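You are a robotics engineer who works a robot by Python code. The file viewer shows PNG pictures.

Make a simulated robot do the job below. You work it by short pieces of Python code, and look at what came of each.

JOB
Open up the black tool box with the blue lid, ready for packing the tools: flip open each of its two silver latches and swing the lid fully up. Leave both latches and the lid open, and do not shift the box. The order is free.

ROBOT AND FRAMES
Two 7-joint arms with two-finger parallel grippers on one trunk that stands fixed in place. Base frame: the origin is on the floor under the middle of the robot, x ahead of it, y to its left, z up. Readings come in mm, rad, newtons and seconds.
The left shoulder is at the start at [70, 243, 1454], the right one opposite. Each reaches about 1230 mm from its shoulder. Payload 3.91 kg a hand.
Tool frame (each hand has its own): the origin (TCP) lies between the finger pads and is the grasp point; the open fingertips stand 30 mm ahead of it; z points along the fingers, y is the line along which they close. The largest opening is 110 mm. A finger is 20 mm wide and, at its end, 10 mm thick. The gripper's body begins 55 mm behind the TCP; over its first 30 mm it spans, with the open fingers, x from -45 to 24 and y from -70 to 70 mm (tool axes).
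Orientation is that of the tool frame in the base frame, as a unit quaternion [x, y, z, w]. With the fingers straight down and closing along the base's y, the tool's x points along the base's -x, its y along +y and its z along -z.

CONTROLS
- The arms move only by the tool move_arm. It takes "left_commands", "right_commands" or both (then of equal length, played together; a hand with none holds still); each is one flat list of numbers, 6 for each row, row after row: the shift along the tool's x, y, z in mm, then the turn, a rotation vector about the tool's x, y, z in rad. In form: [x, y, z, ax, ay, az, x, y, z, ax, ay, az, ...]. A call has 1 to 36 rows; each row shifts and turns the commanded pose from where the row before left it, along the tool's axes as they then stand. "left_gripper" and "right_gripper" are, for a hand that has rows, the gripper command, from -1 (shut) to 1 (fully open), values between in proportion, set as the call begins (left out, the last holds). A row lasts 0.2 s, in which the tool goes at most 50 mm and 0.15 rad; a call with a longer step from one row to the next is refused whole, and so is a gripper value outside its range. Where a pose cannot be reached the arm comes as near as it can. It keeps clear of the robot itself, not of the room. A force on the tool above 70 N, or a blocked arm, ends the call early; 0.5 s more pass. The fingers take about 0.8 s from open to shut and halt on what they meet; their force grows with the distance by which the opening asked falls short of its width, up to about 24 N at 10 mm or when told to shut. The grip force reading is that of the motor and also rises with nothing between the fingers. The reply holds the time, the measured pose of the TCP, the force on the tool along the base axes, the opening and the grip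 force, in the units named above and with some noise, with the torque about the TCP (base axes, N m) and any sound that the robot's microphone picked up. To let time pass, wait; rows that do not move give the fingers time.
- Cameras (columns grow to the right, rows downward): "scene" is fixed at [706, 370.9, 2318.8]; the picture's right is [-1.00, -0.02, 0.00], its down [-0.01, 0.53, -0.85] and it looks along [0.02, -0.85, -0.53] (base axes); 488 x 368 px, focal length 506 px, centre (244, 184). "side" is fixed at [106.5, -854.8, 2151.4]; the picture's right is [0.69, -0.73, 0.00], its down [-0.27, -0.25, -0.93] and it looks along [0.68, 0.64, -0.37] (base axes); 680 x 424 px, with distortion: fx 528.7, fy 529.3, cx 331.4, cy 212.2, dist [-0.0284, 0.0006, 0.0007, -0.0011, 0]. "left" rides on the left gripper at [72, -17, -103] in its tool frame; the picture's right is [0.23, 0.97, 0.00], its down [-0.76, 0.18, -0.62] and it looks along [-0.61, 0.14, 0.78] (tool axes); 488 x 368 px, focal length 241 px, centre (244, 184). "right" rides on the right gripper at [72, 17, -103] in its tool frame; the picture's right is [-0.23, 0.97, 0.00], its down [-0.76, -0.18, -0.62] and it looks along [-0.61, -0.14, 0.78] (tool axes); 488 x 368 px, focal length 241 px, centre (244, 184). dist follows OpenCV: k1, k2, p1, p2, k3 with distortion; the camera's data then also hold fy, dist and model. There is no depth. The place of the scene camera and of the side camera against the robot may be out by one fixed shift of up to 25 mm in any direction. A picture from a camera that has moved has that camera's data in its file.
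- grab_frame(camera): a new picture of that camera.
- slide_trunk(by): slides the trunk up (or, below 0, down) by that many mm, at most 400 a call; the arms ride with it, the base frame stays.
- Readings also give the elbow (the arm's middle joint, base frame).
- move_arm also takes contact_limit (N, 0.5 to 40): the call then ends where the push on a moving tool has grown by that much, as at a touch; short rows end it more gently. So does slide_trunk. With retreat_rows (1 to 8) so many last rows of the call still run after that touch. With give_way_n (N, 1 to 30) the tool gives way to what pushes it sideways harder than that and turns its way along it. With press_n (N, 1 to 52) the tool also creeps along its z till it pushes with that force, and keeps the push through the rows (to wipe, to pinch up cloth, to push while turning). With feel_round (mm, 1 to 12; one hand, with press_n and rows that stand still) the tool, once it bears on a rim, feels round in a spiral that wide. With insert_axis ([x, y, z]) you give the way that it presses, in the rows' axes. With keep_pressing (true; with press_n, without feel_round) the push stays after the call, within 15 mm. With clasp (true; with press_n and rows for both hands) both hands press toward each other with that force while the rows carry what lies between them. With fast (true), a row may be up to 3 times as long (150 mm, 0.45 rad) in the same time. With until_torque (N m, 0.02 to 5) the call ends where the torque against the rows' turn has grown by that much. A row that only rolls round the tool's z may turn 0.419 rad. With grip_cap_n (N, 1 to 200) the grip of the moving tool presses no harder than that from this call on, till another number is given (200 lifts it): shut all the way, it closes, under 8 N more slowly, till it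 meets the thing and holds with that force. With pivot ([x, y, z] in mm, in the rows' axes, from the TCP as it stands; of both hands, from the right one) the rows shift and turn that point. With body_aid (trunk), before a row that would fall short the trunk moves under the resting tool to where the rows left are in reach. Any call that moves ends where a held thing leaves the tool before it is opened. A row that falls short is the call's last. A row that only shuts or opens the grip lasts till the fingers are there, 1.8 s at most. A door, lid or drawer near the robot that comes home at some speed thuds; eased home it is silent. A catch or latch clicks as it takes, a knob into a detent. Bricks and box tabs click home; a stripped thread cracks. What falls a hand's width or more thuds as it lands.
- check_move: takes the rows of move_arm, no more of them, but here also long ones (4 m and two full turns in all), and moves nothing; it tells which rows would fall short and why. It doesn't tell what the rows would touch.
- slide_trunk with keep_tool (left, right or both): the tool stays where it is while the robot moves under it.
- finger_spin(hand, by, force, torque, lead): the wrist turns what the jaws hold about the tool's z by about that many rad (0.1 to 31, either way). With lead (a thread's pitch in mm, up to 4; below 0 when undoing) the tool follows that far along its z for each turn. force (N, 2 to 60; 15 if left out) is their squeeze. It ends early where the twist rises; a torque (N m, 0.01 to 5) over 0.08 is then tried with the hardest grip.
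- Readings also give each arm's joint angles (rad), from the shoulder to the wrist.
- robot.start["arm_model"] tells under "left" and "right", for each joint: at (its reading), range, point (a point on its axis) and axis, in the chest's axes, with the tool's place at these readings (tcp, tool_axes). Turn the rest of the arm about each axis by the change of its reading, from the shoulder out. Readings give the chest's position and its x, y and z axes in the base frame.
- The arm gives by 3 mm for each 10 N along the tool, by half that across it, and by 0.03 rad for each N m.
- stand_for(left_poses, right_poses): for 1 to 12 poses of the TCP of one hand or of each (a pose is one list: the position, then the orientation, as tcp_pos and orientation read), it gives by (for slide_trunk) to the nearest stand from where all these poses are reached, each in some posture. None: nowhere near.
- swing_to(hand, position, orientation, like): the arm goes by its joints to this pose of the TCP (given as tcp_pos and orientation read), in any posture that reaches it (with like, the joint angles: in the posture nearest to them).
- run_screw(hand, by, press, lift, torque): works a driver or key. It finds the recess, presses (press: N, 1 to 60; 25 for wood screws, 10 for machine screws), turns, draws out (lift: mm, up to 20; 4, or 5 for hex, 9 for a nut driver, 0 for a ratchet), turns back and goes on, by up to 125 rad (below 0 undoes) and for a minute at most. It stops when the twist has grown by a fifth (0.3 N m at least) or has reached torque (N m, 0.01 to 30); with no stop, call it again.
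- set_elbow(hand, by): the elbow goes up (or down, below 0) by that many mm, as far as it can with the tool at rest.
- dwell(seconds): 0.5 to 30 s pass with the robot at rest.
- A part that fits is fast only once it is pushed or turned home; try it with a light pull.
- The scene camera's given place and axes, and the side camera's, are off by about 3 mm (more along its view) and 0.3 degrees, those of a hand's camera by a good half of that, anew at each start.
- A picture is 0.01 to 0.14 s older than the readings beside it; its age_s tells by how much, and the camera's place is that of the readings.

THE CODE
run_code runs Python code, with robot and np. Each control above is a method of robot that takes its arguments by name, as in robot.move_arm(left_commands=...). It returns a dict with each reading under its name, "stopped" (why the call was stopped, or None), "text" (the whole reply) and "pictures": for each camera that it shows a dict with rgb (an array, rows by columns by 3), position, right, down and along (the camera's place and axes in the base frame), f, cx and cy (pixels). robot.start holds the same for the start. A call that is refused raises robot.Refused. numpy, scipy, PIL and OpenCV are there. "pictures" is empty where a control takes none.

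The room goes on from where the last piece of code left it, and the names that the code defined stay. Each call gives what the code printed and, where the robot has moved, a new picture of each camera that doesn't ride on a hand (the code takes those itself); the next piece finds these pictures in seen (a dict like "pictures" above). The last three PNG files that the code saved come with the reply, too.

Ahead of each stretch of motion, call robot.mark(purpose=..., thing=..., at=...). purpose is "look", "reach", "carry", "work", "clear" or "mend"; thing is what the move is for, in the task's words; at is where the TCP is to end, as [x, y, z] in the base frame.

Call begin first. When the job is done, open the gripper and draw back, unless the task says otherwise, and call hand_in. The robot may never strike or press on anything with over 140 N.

Request:
begin()

```text
The code runs in /workdir/runs/start0.
time_s: 0.0
left_tcp_pos: [637.9, -68.4, 1973.7]
left_orientation: [-0.001, 1.0, -0.001, -0.001]
left_force: [0.1, 0.6, -0.9]
left_torque: [-0.01, 0.02, 0.03]
left_width: 110.1
left_gripper_force: 0.0
left_joint angles: [2.66, 0.103, -1.953, 0.97, -0.545, 2.005, -2.253]
left_elbow: [331.9, 263.4, 1927.5]
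right_tcp_pos: [432.1, -601.8, 2033.8]
right_orientation: [0.0, 1.0, 0.0, 0.0]
right_force: [0.6, -0.2, 0.1]
right_torque: [0.02, -0.01, -0.01]
right_width: 110.2
right_gripper_force: 0.1
right_joint angles: [2.948, -0.093, 1.995, 1.121, 0.241, 2.009, 2.107]
right_elbow: [185.8, -228.9, 1979.5]
trunk travel left (down, up): [-899.0, 41.0]
chest position: [9.2, -3.2, 1451.6]
chest axes: [[1.0, -0.0002, -0.0066], [0.0002, 1.0, 0.0019], [0.0066, -0.0019, 1.0]]
at 0 s; pictures: scene, side
```

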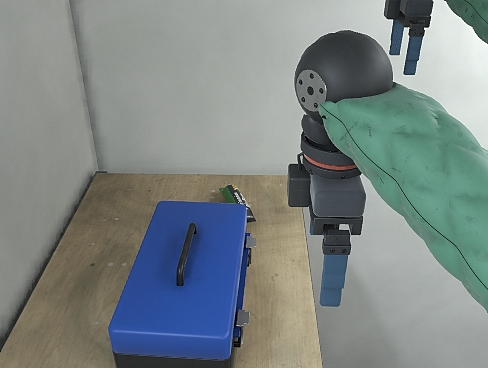

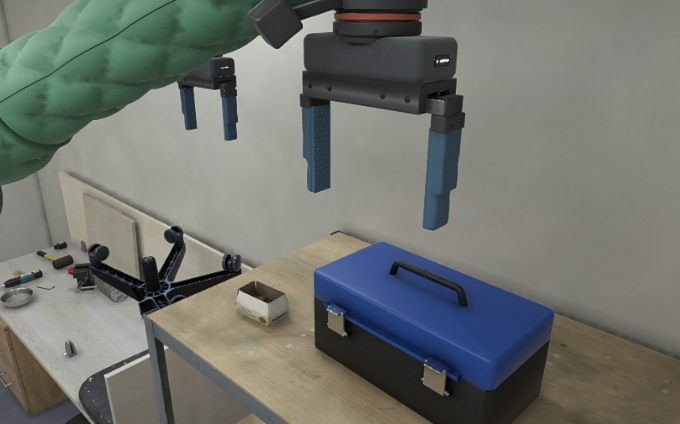

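```python
from PIL import Image
import cv2
print(robot.start.keys())
P={}
for c in ['scene','side','left','right']:
    r=robot.grab_frame(camera=c)
    p=r['pictures'][c]
    P[c]=p
    print(c,{k:v for k,v in p.items() if k!='rgb'})
def save(p,name,box=None,s=2):
    im=Image.fromarray(np.asarray(p['rgb']).astype(np.uint8))
    if box: im=im.crop(box)
    im=im.resize((int(im.width*s),int(im.height*s)),Image.BICUBIC)
    im.save(name)
save(P['scene'],'a.png',(90,170,290,368),5)
save(P['side'],'b.png',(300,224,570,424),4)
Image.fromarray(np.hstack([P['left']['rgb'],P['right']['rgb']])).save('c.png')
print(robot.start['arm_model'])
```

```text
dict_keys(['stopped', 'text', 'time_s', 'left_tcp_pos', 'left_orientation', 'left_force', 'left_torque', 'left_width', 'left_gripper_force', 'left_joint angles', 'left_elbow', 'right_tcp_pos', 'right_orientation', 'right_force', 'right_torque', 'right_width', 'right_gripper_force', 'right_joint angles', 'right_elbow', 'trunk travel left (down, up)', 'chest position', 'chest axes', 'pictures', 'arm_model'])
scene {'position': array([ 706. ,  370.9, 2318.8]), 'right': array([-0.9998, -0.0182,  0.    ]), 'down': array([-0.0096,  0.5285, -0.8489]), 'along': array([ 0.0154, -0.8488, -0.5286]), 'f': 505.5, 'cx': 244.0, 'cy': 184.0, 'age_s': 0.095}
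side {'position': array([ 106.5, -854.8, 2151.4]), 'right': array([ 0.6856, -0.728 ,  0.    ]), 'down': array([-0.2666, -0.2511, -0.9305]), 'along': array([ 0.6774,  0.6379, -0.3662]), 'f': 528.7, 'cx': 331.4, 'cy': 212.2, 'fy': 529.3, 'dist': array([-0.0284,  0.0006,  0.0007, -0.0011,  0.    ]), 'model': 'radial', 'age_s': 0.087}
left {'position': array([ 566.5,  -85.3, 2075.6]), 'right': array([-2.264e-01,  9.741e-01,  6.000e-04]), 'down': array([0.7606, 0.1764, 0.6248]), 'along': array([ 0.6084,  0.1419, -0.7808]), 'f': 241.4, 'cx': 244.0, 'cy': 184.0, 'age_s': 0.077}
right {'position': array([ 360.5, -584. , 2136.5]), 'right': array([2.257e-01, 9.742e-01, 5.000e-04]), 'down': array([ 0.7617, -0.1768,  0.6234]), 'along': array([ 0.6074, -0.1404, -0.7819]), 'f': 241.4, 'cx': 244.0, 'cy': 184.0, 'age_s': 0.103}
{'left': {'at': [2.65901, 0.10385, -1.95233, 0.97058, -0.54402, 2.00469, -2.25357], 'range': [[-1.15192, 2.96706], [-0.40143, 2.56563], [-2.56563, 2.56563], [0.03491, 2.51327], [-2.86234, 2.86234], [-2.00713, 2.00713], [-3.00197, 3.00197]], 'point': [[60.3, 158.6, 0.8], [60.3, 245.3, 0.7], [134.3, 262.3, 144.1], [320.7, 267.9, 475.6], [417.4, 178.3, 573.2], [609.8, -60.1, 719.3], [610.5, -60.3, 664.3]], 'axis': [[0.0, -1.0, 0.0019], [-0.8889, 0.0009, 0.4582], [-0.4557, -0.1053, -0.8839], [0.8073, 0.3694, -0.4602], [-0.5668, 0.7024, -0.4305], [0.7757, 0.631, 0.0081], [-0.0133, 0.0035, 0.9999]], 'slides': [False, False, False, False, False, False, False], 'tcp': [612.3, -60.8, 529.3], 'tool_axes': [[-0.9999, -0.0001, -0.0133], [0.0, 1.0, -0.0035], [0.0133, -0.0035, -0.9999]]}, 'right': {'at': [2.94856, -0.0918, 1.99404, 1.12085, 0.24155, 2.0087, 2.10749], 'range': [[-1.15192, 2.96706], [-0.40143, 2.56563], [-2.56563, 2.56563], [0.03491, 2.51327], [-2.86234, 2.86234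], [-2.00713, 2.00713], [-3.00197, 3.00197]], 'point': [[60.3, -153.1, 1.4], [60.3, -239.7, 1.6], [90.3, -224.6, 160.3], [175.7, -222.9, 531.0], [248.2, -329.2, 632.6], [403.5, -592.9, 779.4], [404.2, -593.1, 724.4]], 'axis': [[0.0, -1.0, 0.0019], [0.9827, -0.0004, -0.1853], [0.1845, 0.0935, 0.9784], [0.889, 0.4086, -0.2067], [0.4576, -0.7769, 0.4324], [0.8594, 0.5113, 0.0092], [0.0127, -0.0033, -0.9999]], 'slides': [False, False, False, False, False, False, False], 'tcp': [405.9, -593.6, 589.4], 'tool_axes': [[-0.9999, 0.0, -0.0127], [0.0, 1.0, -0.0033], [0.0127, -0.0033, -0.9999]]}}
at 0 s; pictures: a.png, b.png, c.png
```

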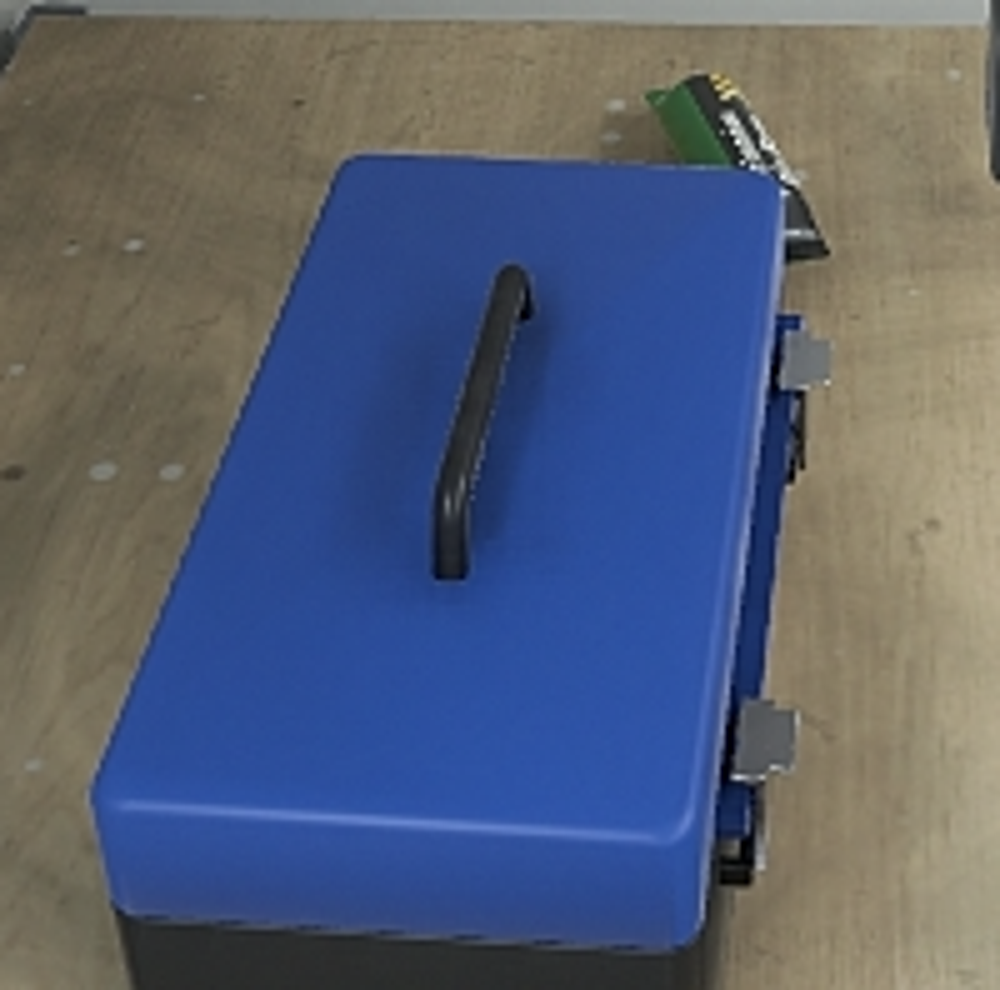

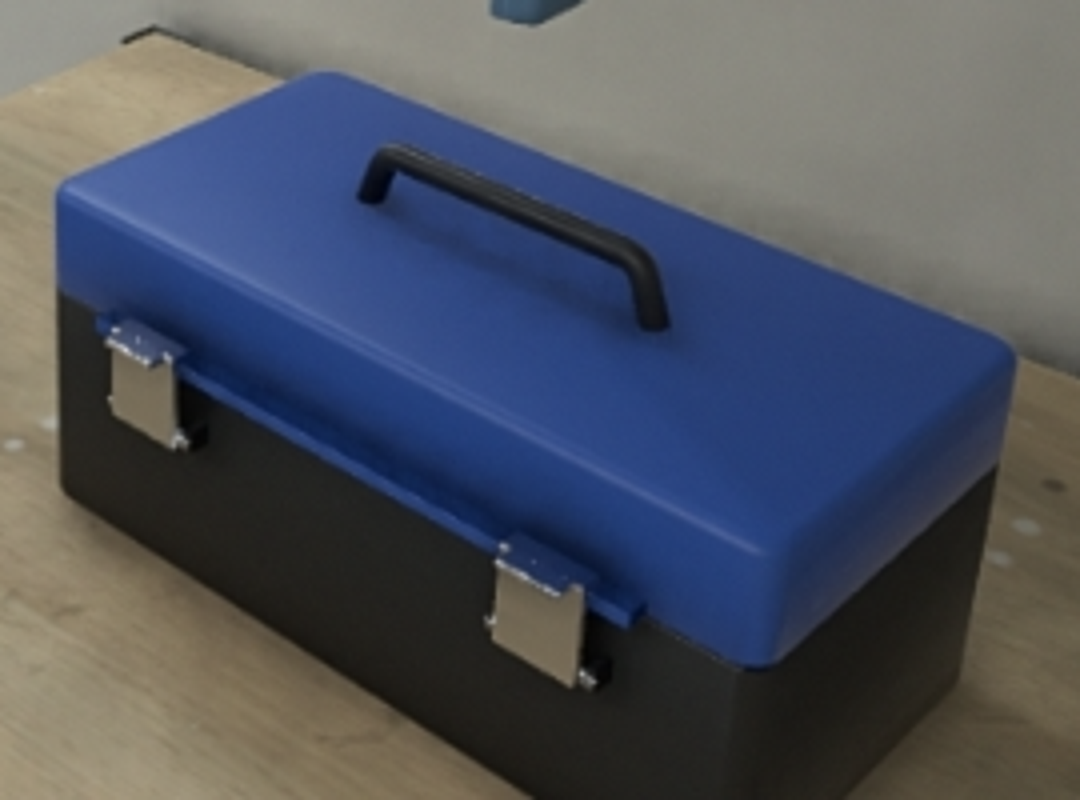

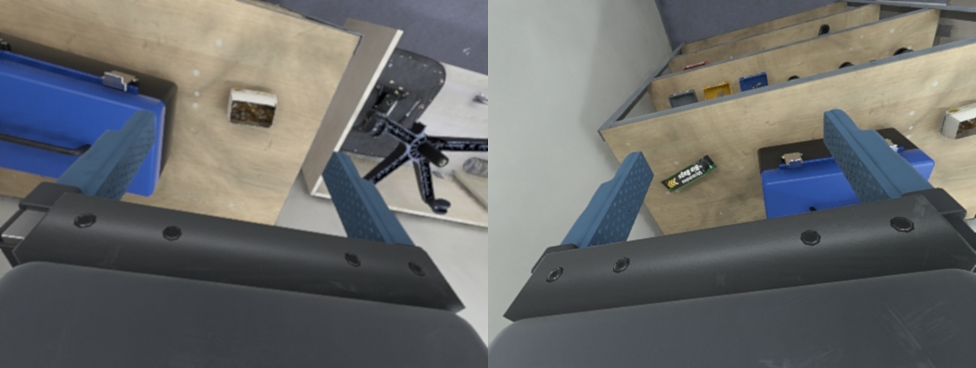

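```python
from scipy.spatial.transform import Rotation as R
def grab(c,n=1):
    ims=[]
    for i in range(n):
        p=robot.grab_frame(camera=c)['pictures'][c]
        ims.append(np.asarray(p['rgb']).astype(float))
    p=dict(p); p['rgb']=np.mean(ims,0)
    return p
for c in P: P[c]=grab(c,6)
def Kof(p): return np.array([[p['f'],0,p['cx']],[0,p.get('fy',p['f']),p['cy']],[0,0,1.]])
def ray(p,uv):
    d=p.get('dist',None)
    n=cv2.undistortPoints(np.array([[uv]],float),Kof(p),None if d is None else np.array(d,float))[0,0]
    v=n[0]*p['right']+n[1]*p['down']+p['along']
    return np.array(p['position'],float),v/np.linalg.norm(v)
def proj(p,X):
    X=np.atleast_2d(np.array(X,float))-p['position']
    C=np.stack([X@p['right'],X@p['down'],X@p['along']],1)
    d=p.get('dist',np.zeros(5))
    return cv2.projectPoints(C,np.zeros(3),np.zeros(3),Kof(p),np.array(d,float))[0][:,0]
def tri(*obs):
    A=np.zeros((3,3));b=np.zeros(3)
    rs=[ray(p,uv) for p,uv in obs]
    for o,v in rs:
        M=np.eye(3)-np.outer(v,v);A+=M;b+=M@o
    X=np.linalg.solve(A,b)
    return X.round(1),[round(float(np.linalg.norm(np.cross(X-o,v))),1) for o,v in rs]
def onplane(p,uv,ax,val):
    o,v=ray(p,uv); return (o+v*(val-o[ax])/v[ax]).round(1)
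from PIL import ImageDraw
def crop(p,box,s,pts=None,grid=10):
    im=Image.fromarray(np.clip(np.asarray(p['rgb']),0,255).astype(np.uint8)).crop(box)
    im=im.resize((int(im.width*s),int(im.height*s)),Image.BICUBIC)
    d=ImageDraw.Draw(im)
    for u in range((box[0]//grid+1)*grid,box[2],grid):
        d.line([((u-box[0])*s,0),((u-box[0])*s,8)],fill=(255,255,0)); d.text(((u-box[0])*s-8,9),str(u),fill=(255,255,0))
    for v in range((box[1]//grid+1)*grid,box[3],grid):
        d.line([(0,(v-box[1])*s),(8,(v-box[1])*s)],fill=(255,255,0)); d.text((10,(v-box[1])*s-5),str(v),fill=(255,255,0))
    if pts is not None:
        for u,v in proj(p,pts):
            x,y=(u-box[0])*s,(v-box[1])*s
            d.ellipse([x-2,y-2,x+2,y+2],fill=(255,0,0))
    return im
def row(ims,name):
    W=sum(i.width for i in ims);H=max(i.height for i in ims)
    o=Image.new('RGB',(W,H));x=0
    for i in ims:o.paste(i,(x,0));x+=i.width
    o.save(name)
row([crop(P['side'],(312,292,362,347),12),crop(P['side'],(412,348,467,403),12)],'a.png')
row([crop(P['scene'],(230,222,270,277),14),crop(P['scene'],(220,300,260,355),14)],'b.png')
row([crop(P['left'],(90,55,180,115),8),crop(P['right'],(265,135,335,195),8)],'c.png')
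```

```text
at 0 s; pictures: a.png, b.png, c.png
```

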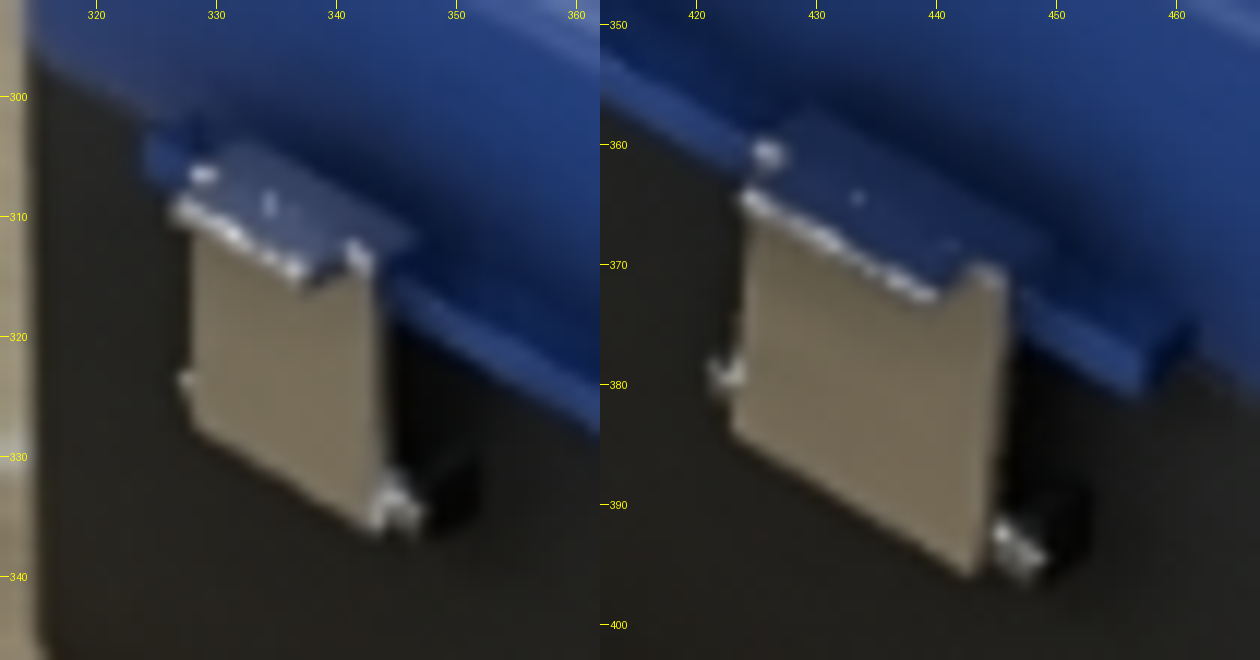

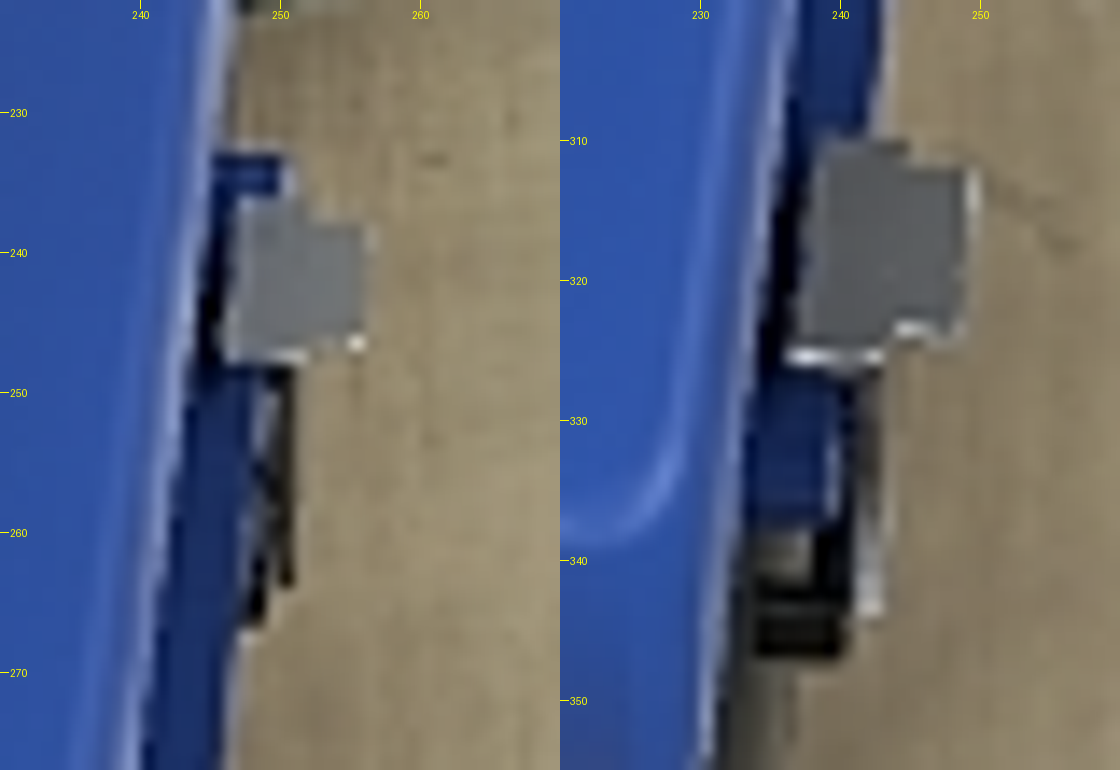

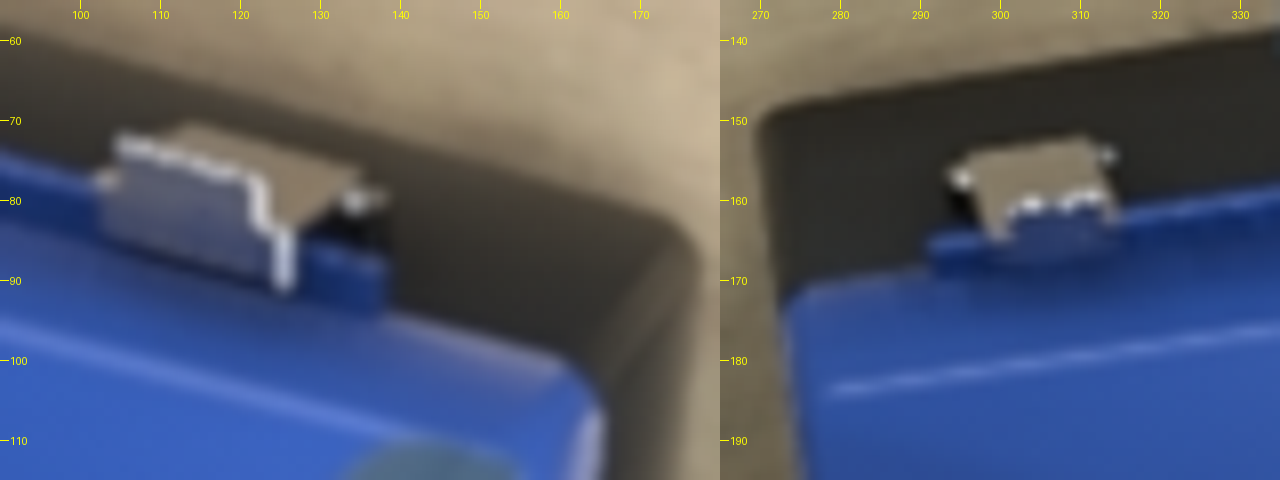

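```python
S=robot.start
def pose(r,h): return np.array(r[h+'_tcp_pos'],float),R.from_quat(r[h+'_orientation'])
def tips(r,h):
    t,q=pose(r,h);w=r[h+'_width']/2
    return np.array([t+q.apply([x,s*(w+y),30]) for s in(-1,1) for x in(-10,10) for y in (0,10)])
row([crop(P['scene'],(305,240,365,320),9,tips(S,'left')),crop(P['scene'],(375,10,435,90),9,tips(S,'right'))],'a.png')
row([crop(P['side'],(170,95,250,155),8,tips(S,'left')),crop(P['side'],(295,160,345,210),8,tips(S,'right')),crop(P['side'],(410,190,460,240),8,tips(S,'right'))],'b.png')
row([crop(P['left'],(0,0,488,240),2.5,tips(S,'left'),50)],'c.png')
```

```text
at 0 s; pictures: a.png, b.png, c.png
```

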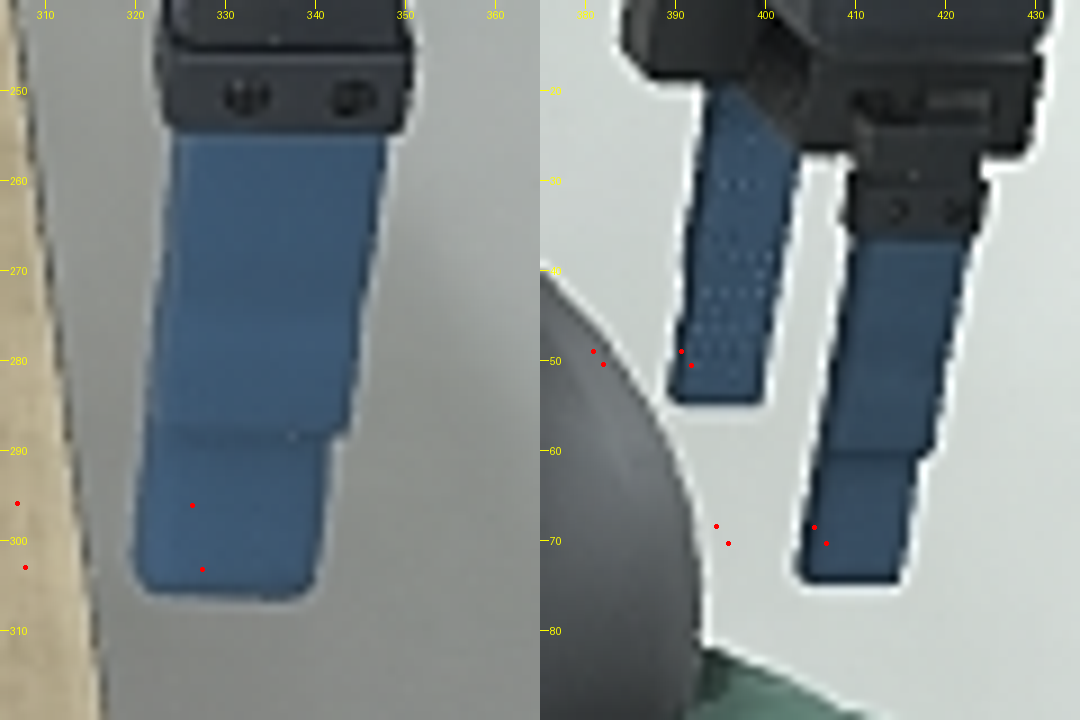

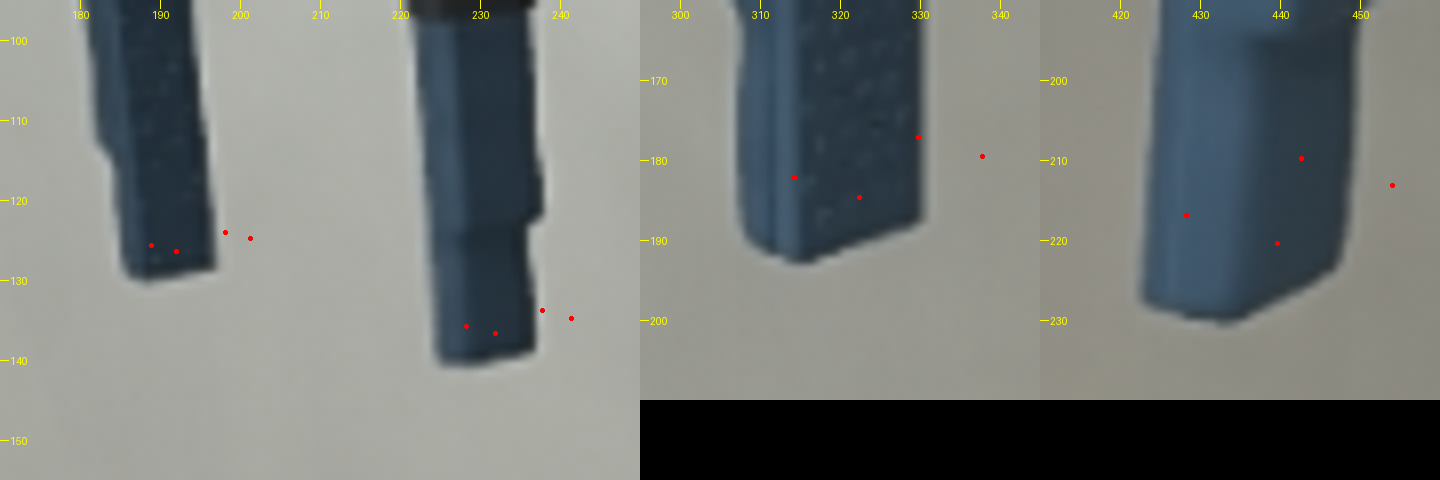

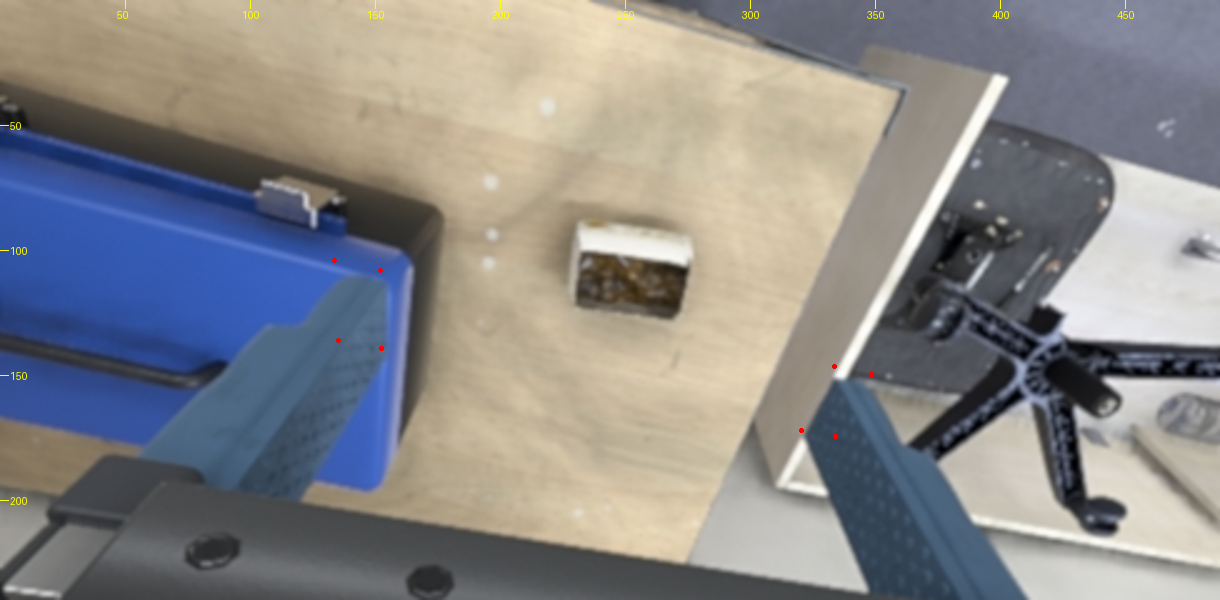

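```python
from scipy.optimize import least_squares
tl,ql=pose(S,'left');tr,qr=pose(S,'right')
L=lambda v:tl+ql.apply(v); Rr=lambda v:tr+qr.apply(v)
known=[('scene',L([0,64,29.5]),(330.3,306.5)),('scene',Rr([0,64,29.5]),(409.3,74.8)),('scene',Rr([0,-55,30]),(394.5,55)),
('side',Rr([10,55,30]),(315.3,193)),('side',Rr([-10,55,30]),(330.3,187.7)),('side',Rr([9.5,-64,29.5]),(434,230.5)),('side',Rr([-9.5,-64,29.5]),(447.5,223)),('side',Rr([10,-55,30]),(422.7,228)),
('side',L([10,55,30]),(188.5,130.3)),('side',L([-10,55,30]),(197,128.7)),('side',L([9.5,-64,29.5]),(228,140.8)),('side',L([-9.5,-64,29.5]),(237,139.2))]
obs={
'Ltab+':{'side':(326.5,309),'scene':(248.8,323.7),'left':(122.8,77.5)},
'Ltab-':{'side':(337,314.7),'scene':(249.8,312),'left':(104.5,72.3)},
'Lhook+':{'side':(332.3,303.3),'scene':(236.2,325.3),'left':(126,91.3)},
'Lhook-':{'side':(347,311.5),'scene':(238.2,309.8),'left':(102.5,84)},
'Lbot+':{'side':(328,327.7),'scene':(242.8,344),'left':(135.3,76)},
'Lbot-':{'side':(343,336.7),'left':(113.5,70.3)},
'Lpin-':{'side':(346,334.7),'left':None},
'Rtab+':{'side':(424,364.3),'scene':(256,246.3),'right':(312.5,159.3)},
'Rtab-':{'side':(440,372.7),'scene':(256.5,238),'right':(301,161)},
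'Rhook+':{'side':(429.5,356.7),'scene':(245.8,247.5)},
'Rhook-':{'side':(450,368),'scene':(247,236),'right':(299.5,168.5)},
'Rbot+':{'side':(423,384),'scene':(251,264),'right':(310.7,152)},
'Rbot-':{'side':(443,396.3),'right':(295.8,154.3)},
'Rpin-':{'side':(448,394.7),'right':(293.8,157)},
'Lpin+':{'side':(327.3,323.6),'left':(138,79.7)},
'Rpin+':{'side':(421.8,379),'right':(314,154.3)},
'lipL':{'side':(324,303),'scene':(239.5,336),'left':(138,88)},
'lipR':{'side':(457.3,378.5),'scene':(250.5,233),'right':(291,165.5)},
}
del obs['Lpin-']
names=list(obs);cams=['scene','side','left','right']
X0=np.array([tri(*[(P[c],uv) for c,uv in obs[n].items()])[0] for n in names])
def adj(p,d,w):
    q=dict(p);r=R.from_rotvec(w)
    q['position']=p['position']+d
    for k in('right','down','along'):q[k]=r.apply(p[k])
    return q
def unpack(x):
    sh=x[:3];C={}
    for i,c in enumerate(cams):
        C[c]=adj(P[c],x[3+6*i:6+6*i]+(sh if i<2 else 0),x[6+6*i:9+6*i])
    return C,x[27:].reshape(-1,3)
def res(x):
    C,X=unpack(x);r=list(x[:3]/15)
    for i in range(4):
        k=1 if i<2 else .55
        r+=list(x[3+6*i:6+6*i]/(2.5*k))+list(x[6+6*i:9+6*i]/(0.004*k))
    for c,Xk,uv in known:r+=list((proj(C[c],Xk)[0]-uv)/0.8)
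    for n,Xi in zip(names,X):
        for c,uv in obs[n].items():r+=list((proj(C[c],Xi)[0]-uv)/0.6)
    return np.array(r)
sol=least_squares(res,np.r_[np.zeros(27),X0.ravel()],x_scale='jac')
C,X=unpack(sol.x);CAL=sol.x[:27].copy()
np.set_printoptions(suppress=True,precision=3,linewidth=150)
print(sol.cost,CAL[:3],CAL[3:].reshape(4,6))
for n,Xi in zip(names,X):print(n,Xi.round(1))
row([crop(C['side'],(305,230,565,424),5)],'a.png')
row([crop(C['scene'],(0,150,340,368),3.5,grid=20)],'b.png')
row([crop(C['right'],(80,0,488,230),3,grid=20)],'c.png')
```

```text
12.614652733658096 [12.242  3.619  5.276] [[-0.283  0.475  2.138 -0.003 -0.002  0.005]
 [ 0.623 -0.374 -1.991  0.001 -0.001  0.001]
 [-1.345 -1.358 -0.108 -0.001  0.002 -0.001]
 [-0.116  0.976  0.043  0.001  0.     0.001]]
Ltab+ [ 725.7 -265.9 1633.3]
Ltab- [ 723.8 -294.6 1634. ]
Lhook+ [ 747.9 -261.1 1634.1]
Lhook- [ 745.  -300.4 1633.5]
Lbot+ [ 735.4 -261.2 1585.5]
Lbot- [ 733.9 -300.8 1584.8]
Rtab+ [ 713.3 -489.5 1632.8]
Rtab- [ 712.5 -518.7 1632.9]
Rhook+ [ 735.4 -484.8 1632.7]
Rhook- [ 733.3 -524.1 1633.2]
Rbot+ [ 723.3 -484.6 1586. ]
Rbot- [ 720.7 -523.9 1586. ]
Rpin- [ 724.7 -530.1 1590.3]
Lpin+ [ 739.5 -254.9 1589.6]
Rpin+ [ 730.5 -477.2 1587.8]
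lipL [ 741.4 -242.8 1628.2]
lipR [ 725.  -542.7 1627.7]
at 0 s; pictures: a.png, b.png, c.png
```

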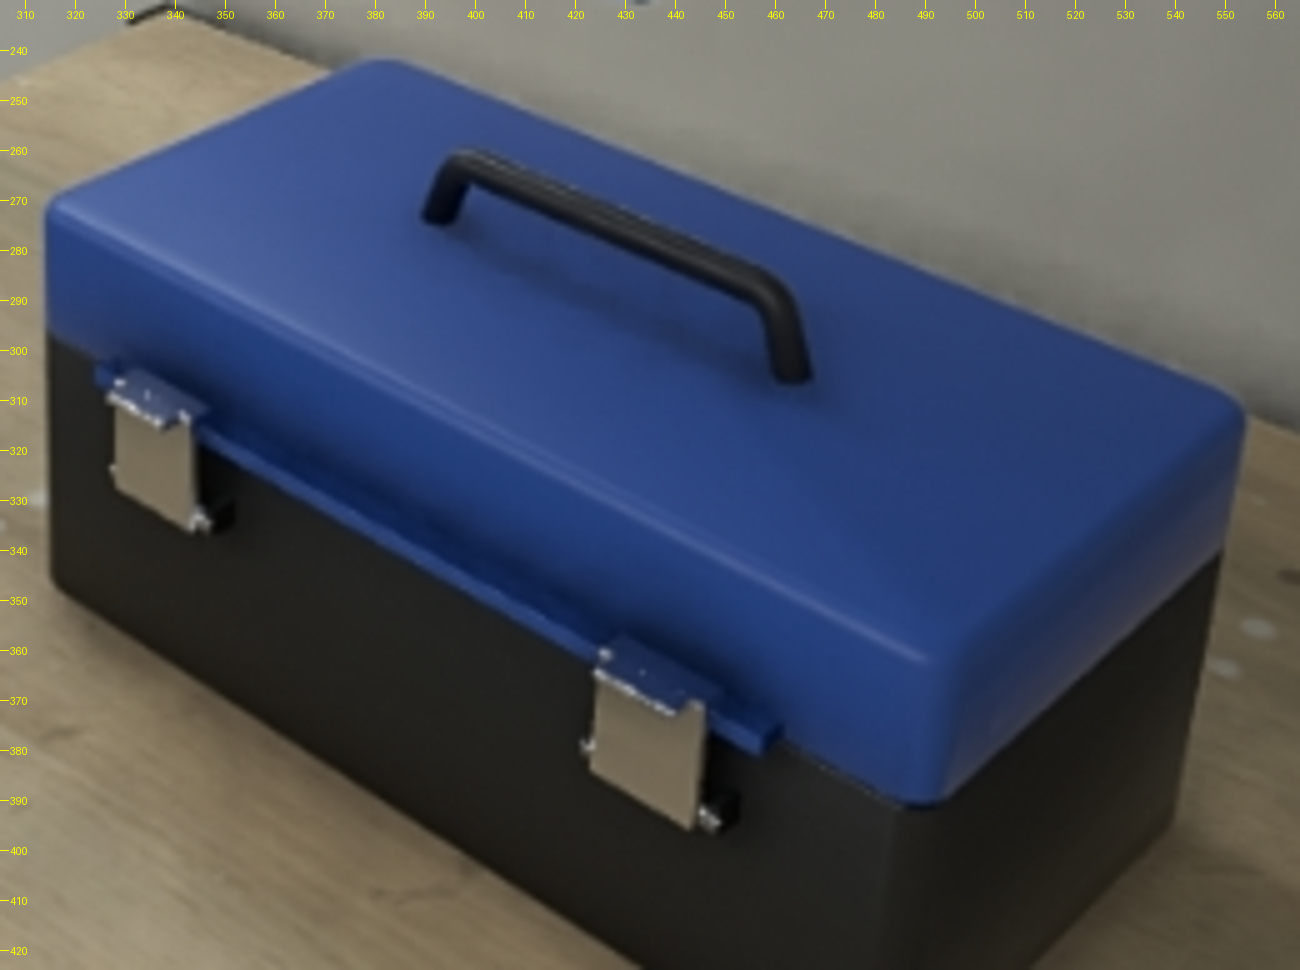

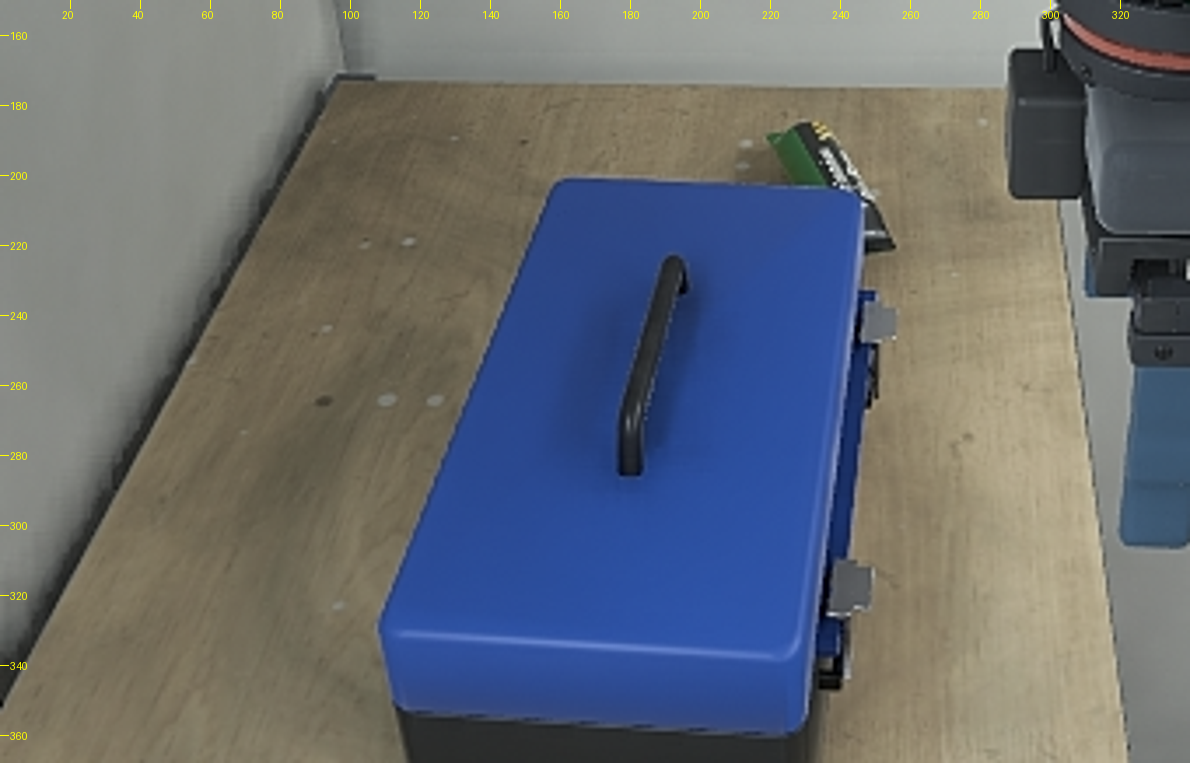

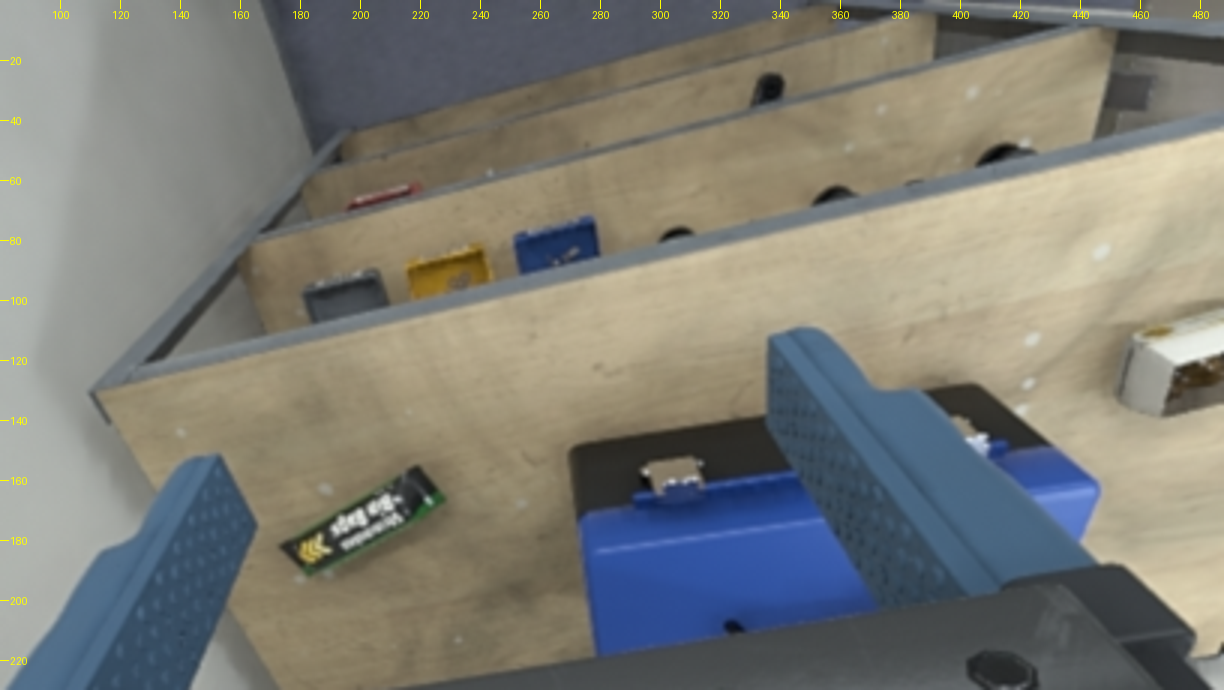

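```python
yaw=-np.arctan2(12.2,223.6);print(np.degrees(yaw))
RB=R.from_euler('z',yaw)
OB=np.array([729.0,-392.6,0])  # latch plates' outer face, midway
toB=lambda X:RB.inv().apply(np.array(X,float)-OB)
fromB=lambda X:RB.apply(np.array(X,float))+OB
for n,Xi in zip(names,X):print(n,toB(Xi).round(1))
def T(name,**k):
    x,e=tri(*[(C[c],uv) for c,uv in k.items()]);print(name,x,toB(x).round(1),e);return x
T('footL',side=(392.7,273.3),scene=(180.2,284))
T('footR',side=(463.3,305),scene=(194,232))
T('htopL',side=(398.5,262),scene=(180.5,268.5))
T('htopR',side=(459.5,288),scene=(192.7,225.5))
T('spot',left=(218.6,42.3),right=(447.2,83.7))
T('spot',left=(196.2,73),right=(424,113))
T('spot',side=(556.3,355.7),scene=(110.5,264.5))
T('spot',side=(549.7,363.5),scene=(124.3,264.5))
for c,uv in [('scene',(322,368)),('scene',(302,208)),('scene',(96,173)),('scene',(0,352)),('right',(112,131)),('right',(480,45)),('left',(361,36)),('side',(340,232))]:
    print(c,uv,onplane(C[c],uv,2,1510))
for c,uv,z in [('scene',(113,352),1622),('scene',(230,358),1622),('side',(550,340),1622),('side',(489,391.5),1622),('side',(314,294),1622)]:
    print(c,uv,toB(onplane(C[c],uv,2,z)))
```

```text
-3.1230594874510746
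Ltab+ [ -10.2  126.3 1633.3]
Ltab- [ -10.5   97.5 1634. ]
Lhook+ [  11.7  132.3 1634.1]
Lhook- [  11.    92.9 1633.5]
Lbot+ [  -0.7  131.6 1585.5]
Lbot- [  -0.1   91.9 1584.8]
Rtab+ [ -10.4  -97.7 1632.8]
Rtab- [  -9.6 -126.8 1632.9]
Rhook+ [  11.4  -91.7 1632.7]
Rhook- [  11.4 -131.1 1633.2]
Rbot+ [  -0.7  -92.2 1586. ]
Rbot- [  -1.2 -131.5 1586. ]
Rpin- [   3.2 -137.6 1590.3]
Lpin+ [   3.   138.1 1589.6]
Rpin+ [   6.1  -84.4 1587.8]
lipL [   4.2  150.2 1628.2]
lipR [   4.2 -150.1 1627.7]
footL [ 853.  -319.9 1677.2] [ 119.9   79.3 1677.2] [0.0, 0.0]
footR [ 844.2 -478.2 1677.3] [ 119.7  -79.2 1677.3] [0.3, 0.3]
htopL [ 852.5 -331.7 1705.1] [ 120.    67.5 1705.1] [0.7, 0.7]
htopR [ 845.  -466.3 1704.4] [ 119.8  -67.3 1704.4] [1.1, 1.1]
spot [ 656.6 -119.4 1497.8] [ -87.2  268.8 1497.8] [1.2, 1.2]
spot [ 727.3 -158.7 1496.9] [ -14.4  233.5 1496.9] [1.3, 1.3]
spot [1071.9 -577.  1498.4] [ 352.4 -165.4 1498.4] [0.0, 0.0]
spot [1037.6 -577.4 1498.7] [ 318.2 -167.7 1498.7] [0.0, 0.0]
scene (322, 368) [ 583.4 -271.7 1510. ]
scene (302, 208) [ 581.4 -817.4 1510. ]
scene (96, 173) [ 1222.2 -1000.9  1510. ]
scene (0, 352) [1222.4 -296.1 1510. ]
right (112, 131) [  576.5 -1014.   1510. ]
right (480, 45) [ 574.1  -79.4 1510. ]
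left (361, 36) [ 580.3  158.2 1510. ]
side (340, 232) [1213.3  145.7 1510. ]
scene (113, 352) [ 218.913  196.619 1622.   ]
scene (230, 358) [  16.567  193.79  1622.   ]
side (550, 340) [ 210.882 -199.507 1622.   ]
side (489, 391.5) [  19.897 -195.807 1622.   ]
side (314, 294) [  21.823  196.581 1622.   ]
at 0 s; pictures: none, as the robot has not moved
```

```python
def boxpts(x0,x1,y0,y1,z0,z1,step=12):
    pts=[]
    for a in np.linspace(0,1,max(2,int((x1-x0)/step))):
        for y in(y0,y1):
            for z in(z0,z1):pts.append([x0+a*(x1-x0),y,z])
    for a in np.linspace(0,1,max(2,int((y1-y0)/step))):
        for x in(x0,x1):
            for z in(z0,z1):pts.append([x,y0+a*(y1-y0),z])
    for a in np.linspace(0,1,max(2,int((z1-z0)/step))):
        for x in(x0,x1):
            for y in(y0,y1):pts.append([x,y,z0+a*(z1-z0)])
    return np.array(pts)
M=fromB(np.vstack([boxpts(16,223,-200,200,1498,1622),boxpts(16,223,-200,200,1622,1677),boxpts(4,16,-150,150,1622,1628)]))
row([crop(C['side'],(305,230,565,424),5,M)],'a.png')
row([crop(C['scene'],(90,180,280,368),5,M,grid=20)],'b.png')
row([crop(C['left'],(0,20,200,220),5,M,grid=20)],'c.png')
```

```text
at 0 s; pictures: a.png, b.png, c.png
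```

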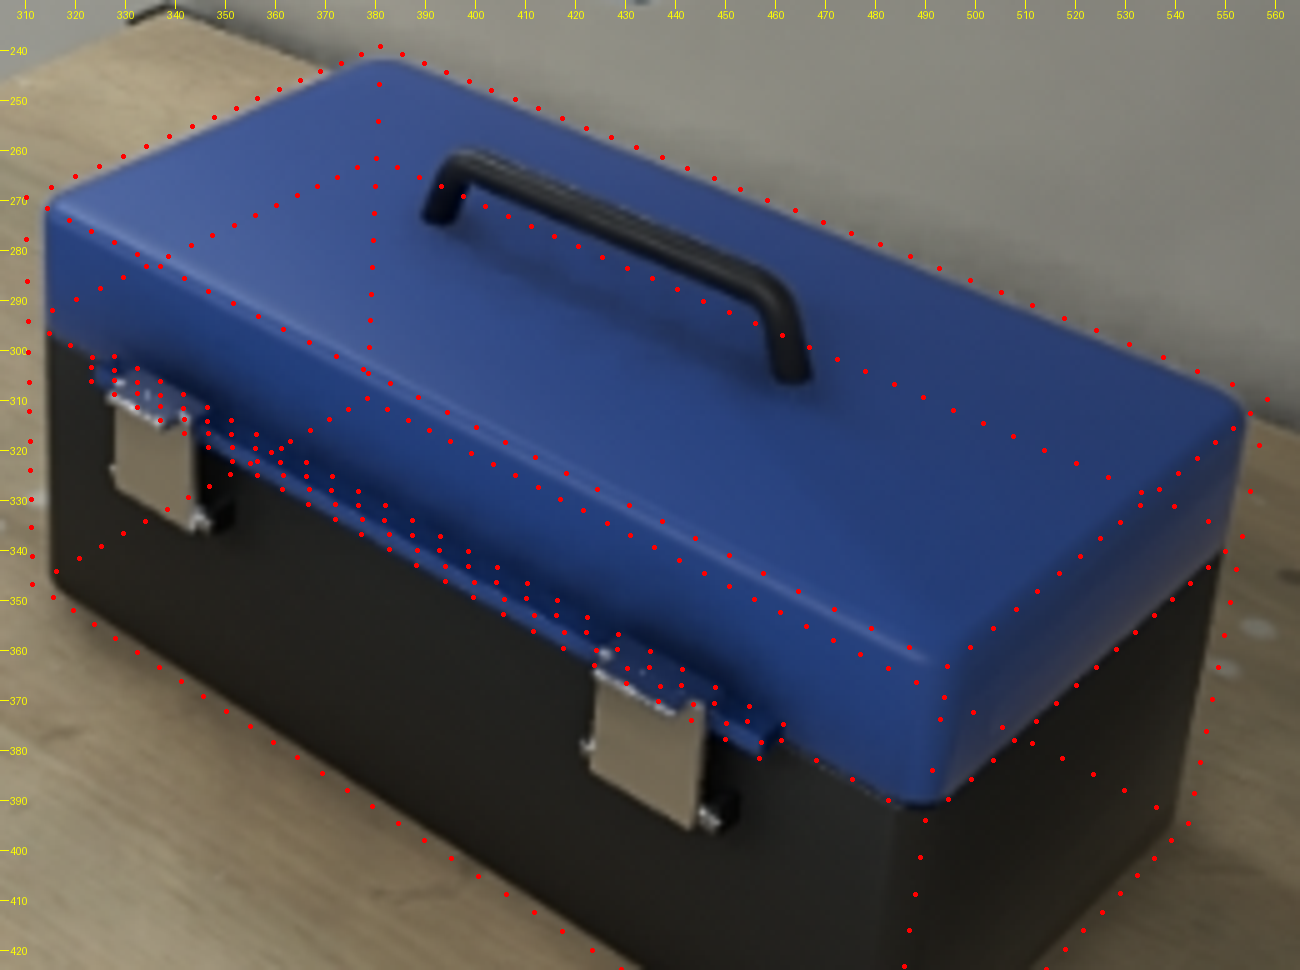

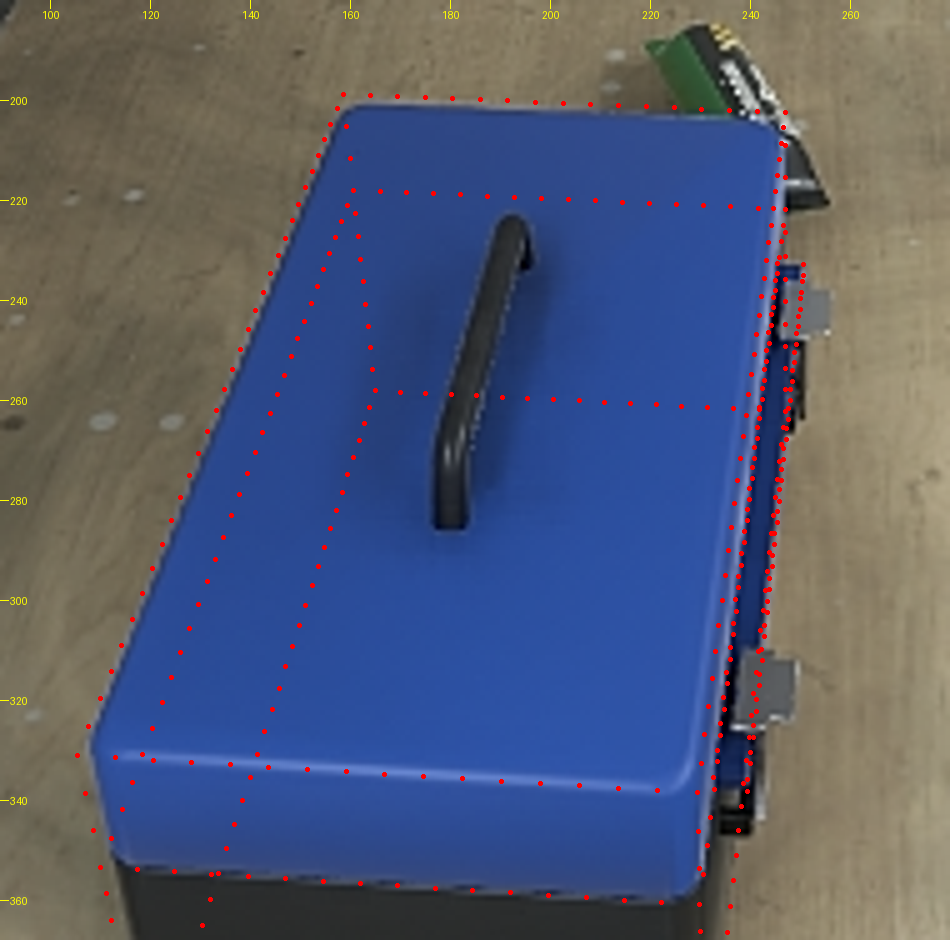

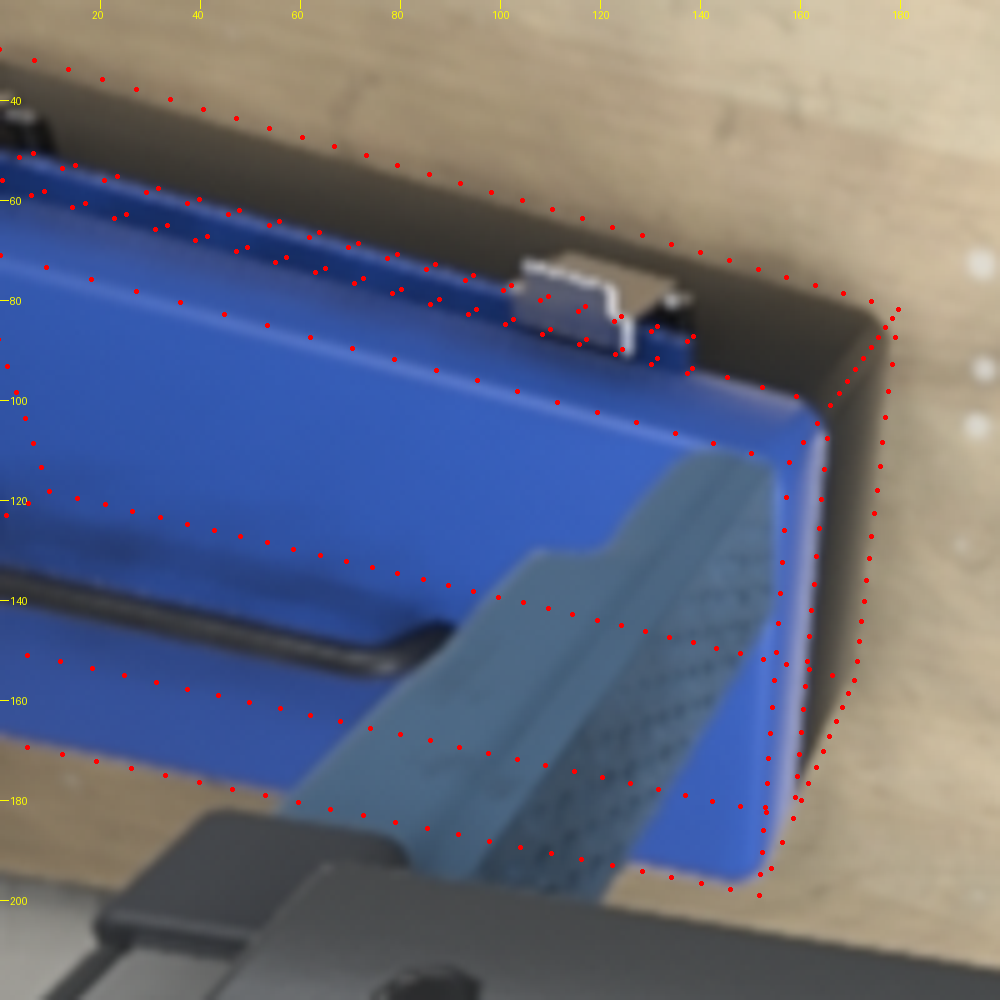

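```python
from scipy.spatial.transform import Slerp
def ori(pitch,s=1):
    a=np.radians(pitch)
    z=np.array([np.cos(a),0,-np.sin(a)]);x=np.array([0,s,0.]);y=np.cross(z,x)
    return RB*R.from_matrix(np.stack([x,y,z],1))
def hp(pt,pitch,a=30,b=0,s=1):
    # pose with the hand's point (a along the fingers, b up across them) at box point pt
    t=np.radians(pitch);z=np.array([np.cos(t),0,-np.sin(t)]);u=np.array([np.sin(t),0,np.cos(t)])
    return fromB(np.array(pt,float)-a*z-b*u),ori(pitch,s)
def rows(p0,poses):
    out=[];t,q=p0
    for t1,q1 in poses:
        out+=list(q.inv().apply(t1-t))+list((q.inv()*q1).as_rotvec());t,q=t1,q1
    return [float(v) for v in out]
def line(p0,p1,n,ease=True):
    sl=Slerp([0,1],R.concatenate([p0[1],p1[1]]));o=[]
    for i in range(1,n+1):
        u=i/n
        if ease:u=u*u*(3-2*u)
        o.append((p0[0]+(p1[0]-p0[0])*u,sl(u)))
    return o
H=np.array([223.,1622.])
def lidpt(x,z,th,y=0):
    t=np.radians(th);dx,dz=x-H[0],z-H[1]
    return np.array([H[0]+dx*np.cos(t)+dz*np.sin(t),y,H[1]-dx*np.sin(t)+dz*np.cos(t)])
p0=pose(S,'right')
for s in(1,-1):
    ps=[hp([-6,-112,1650],30,30,-10,s),hp([-42,-112,1590],30,30,-10,s),hp([-6,112,1650],30,30,-10,s),hp([-42,112,1590],30,30,-10,s),hp([13,20,1615],15,30,-40,s)]
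    for th,pi in[(20,20),(45,30),(70,45),(90,55),(105,60),(115,62)]:
        ps.append(hp(lidpt(25,1645,th,20),pi,0,0,s))
    print(s,robot.check_move(right_commands=rows(p0,ps))['text'])
```

```text
1 right hand would fall short: row 1, 2, 3, 4, 5, 6, 7, 8, 9, 10, 11 (row 1: the arm would meet the robot's body; short by 114.0 mm and 0.471 rad; another posture of the arm reaches the last pose; with body_aid the robot looks for a place from which the rows are in reach)
-1 right hand would fall short: row 1, 2, 3, 4, 5, 6, 7, 8 (row 1: the arm would meet the robot's body; short by 310.0 mm and 1.204 rad; another posture of the arm reaches the last pose; with body_aid the robot looks for a place from which the rows are in reach)
at 0 s; pictures: scene, side
```

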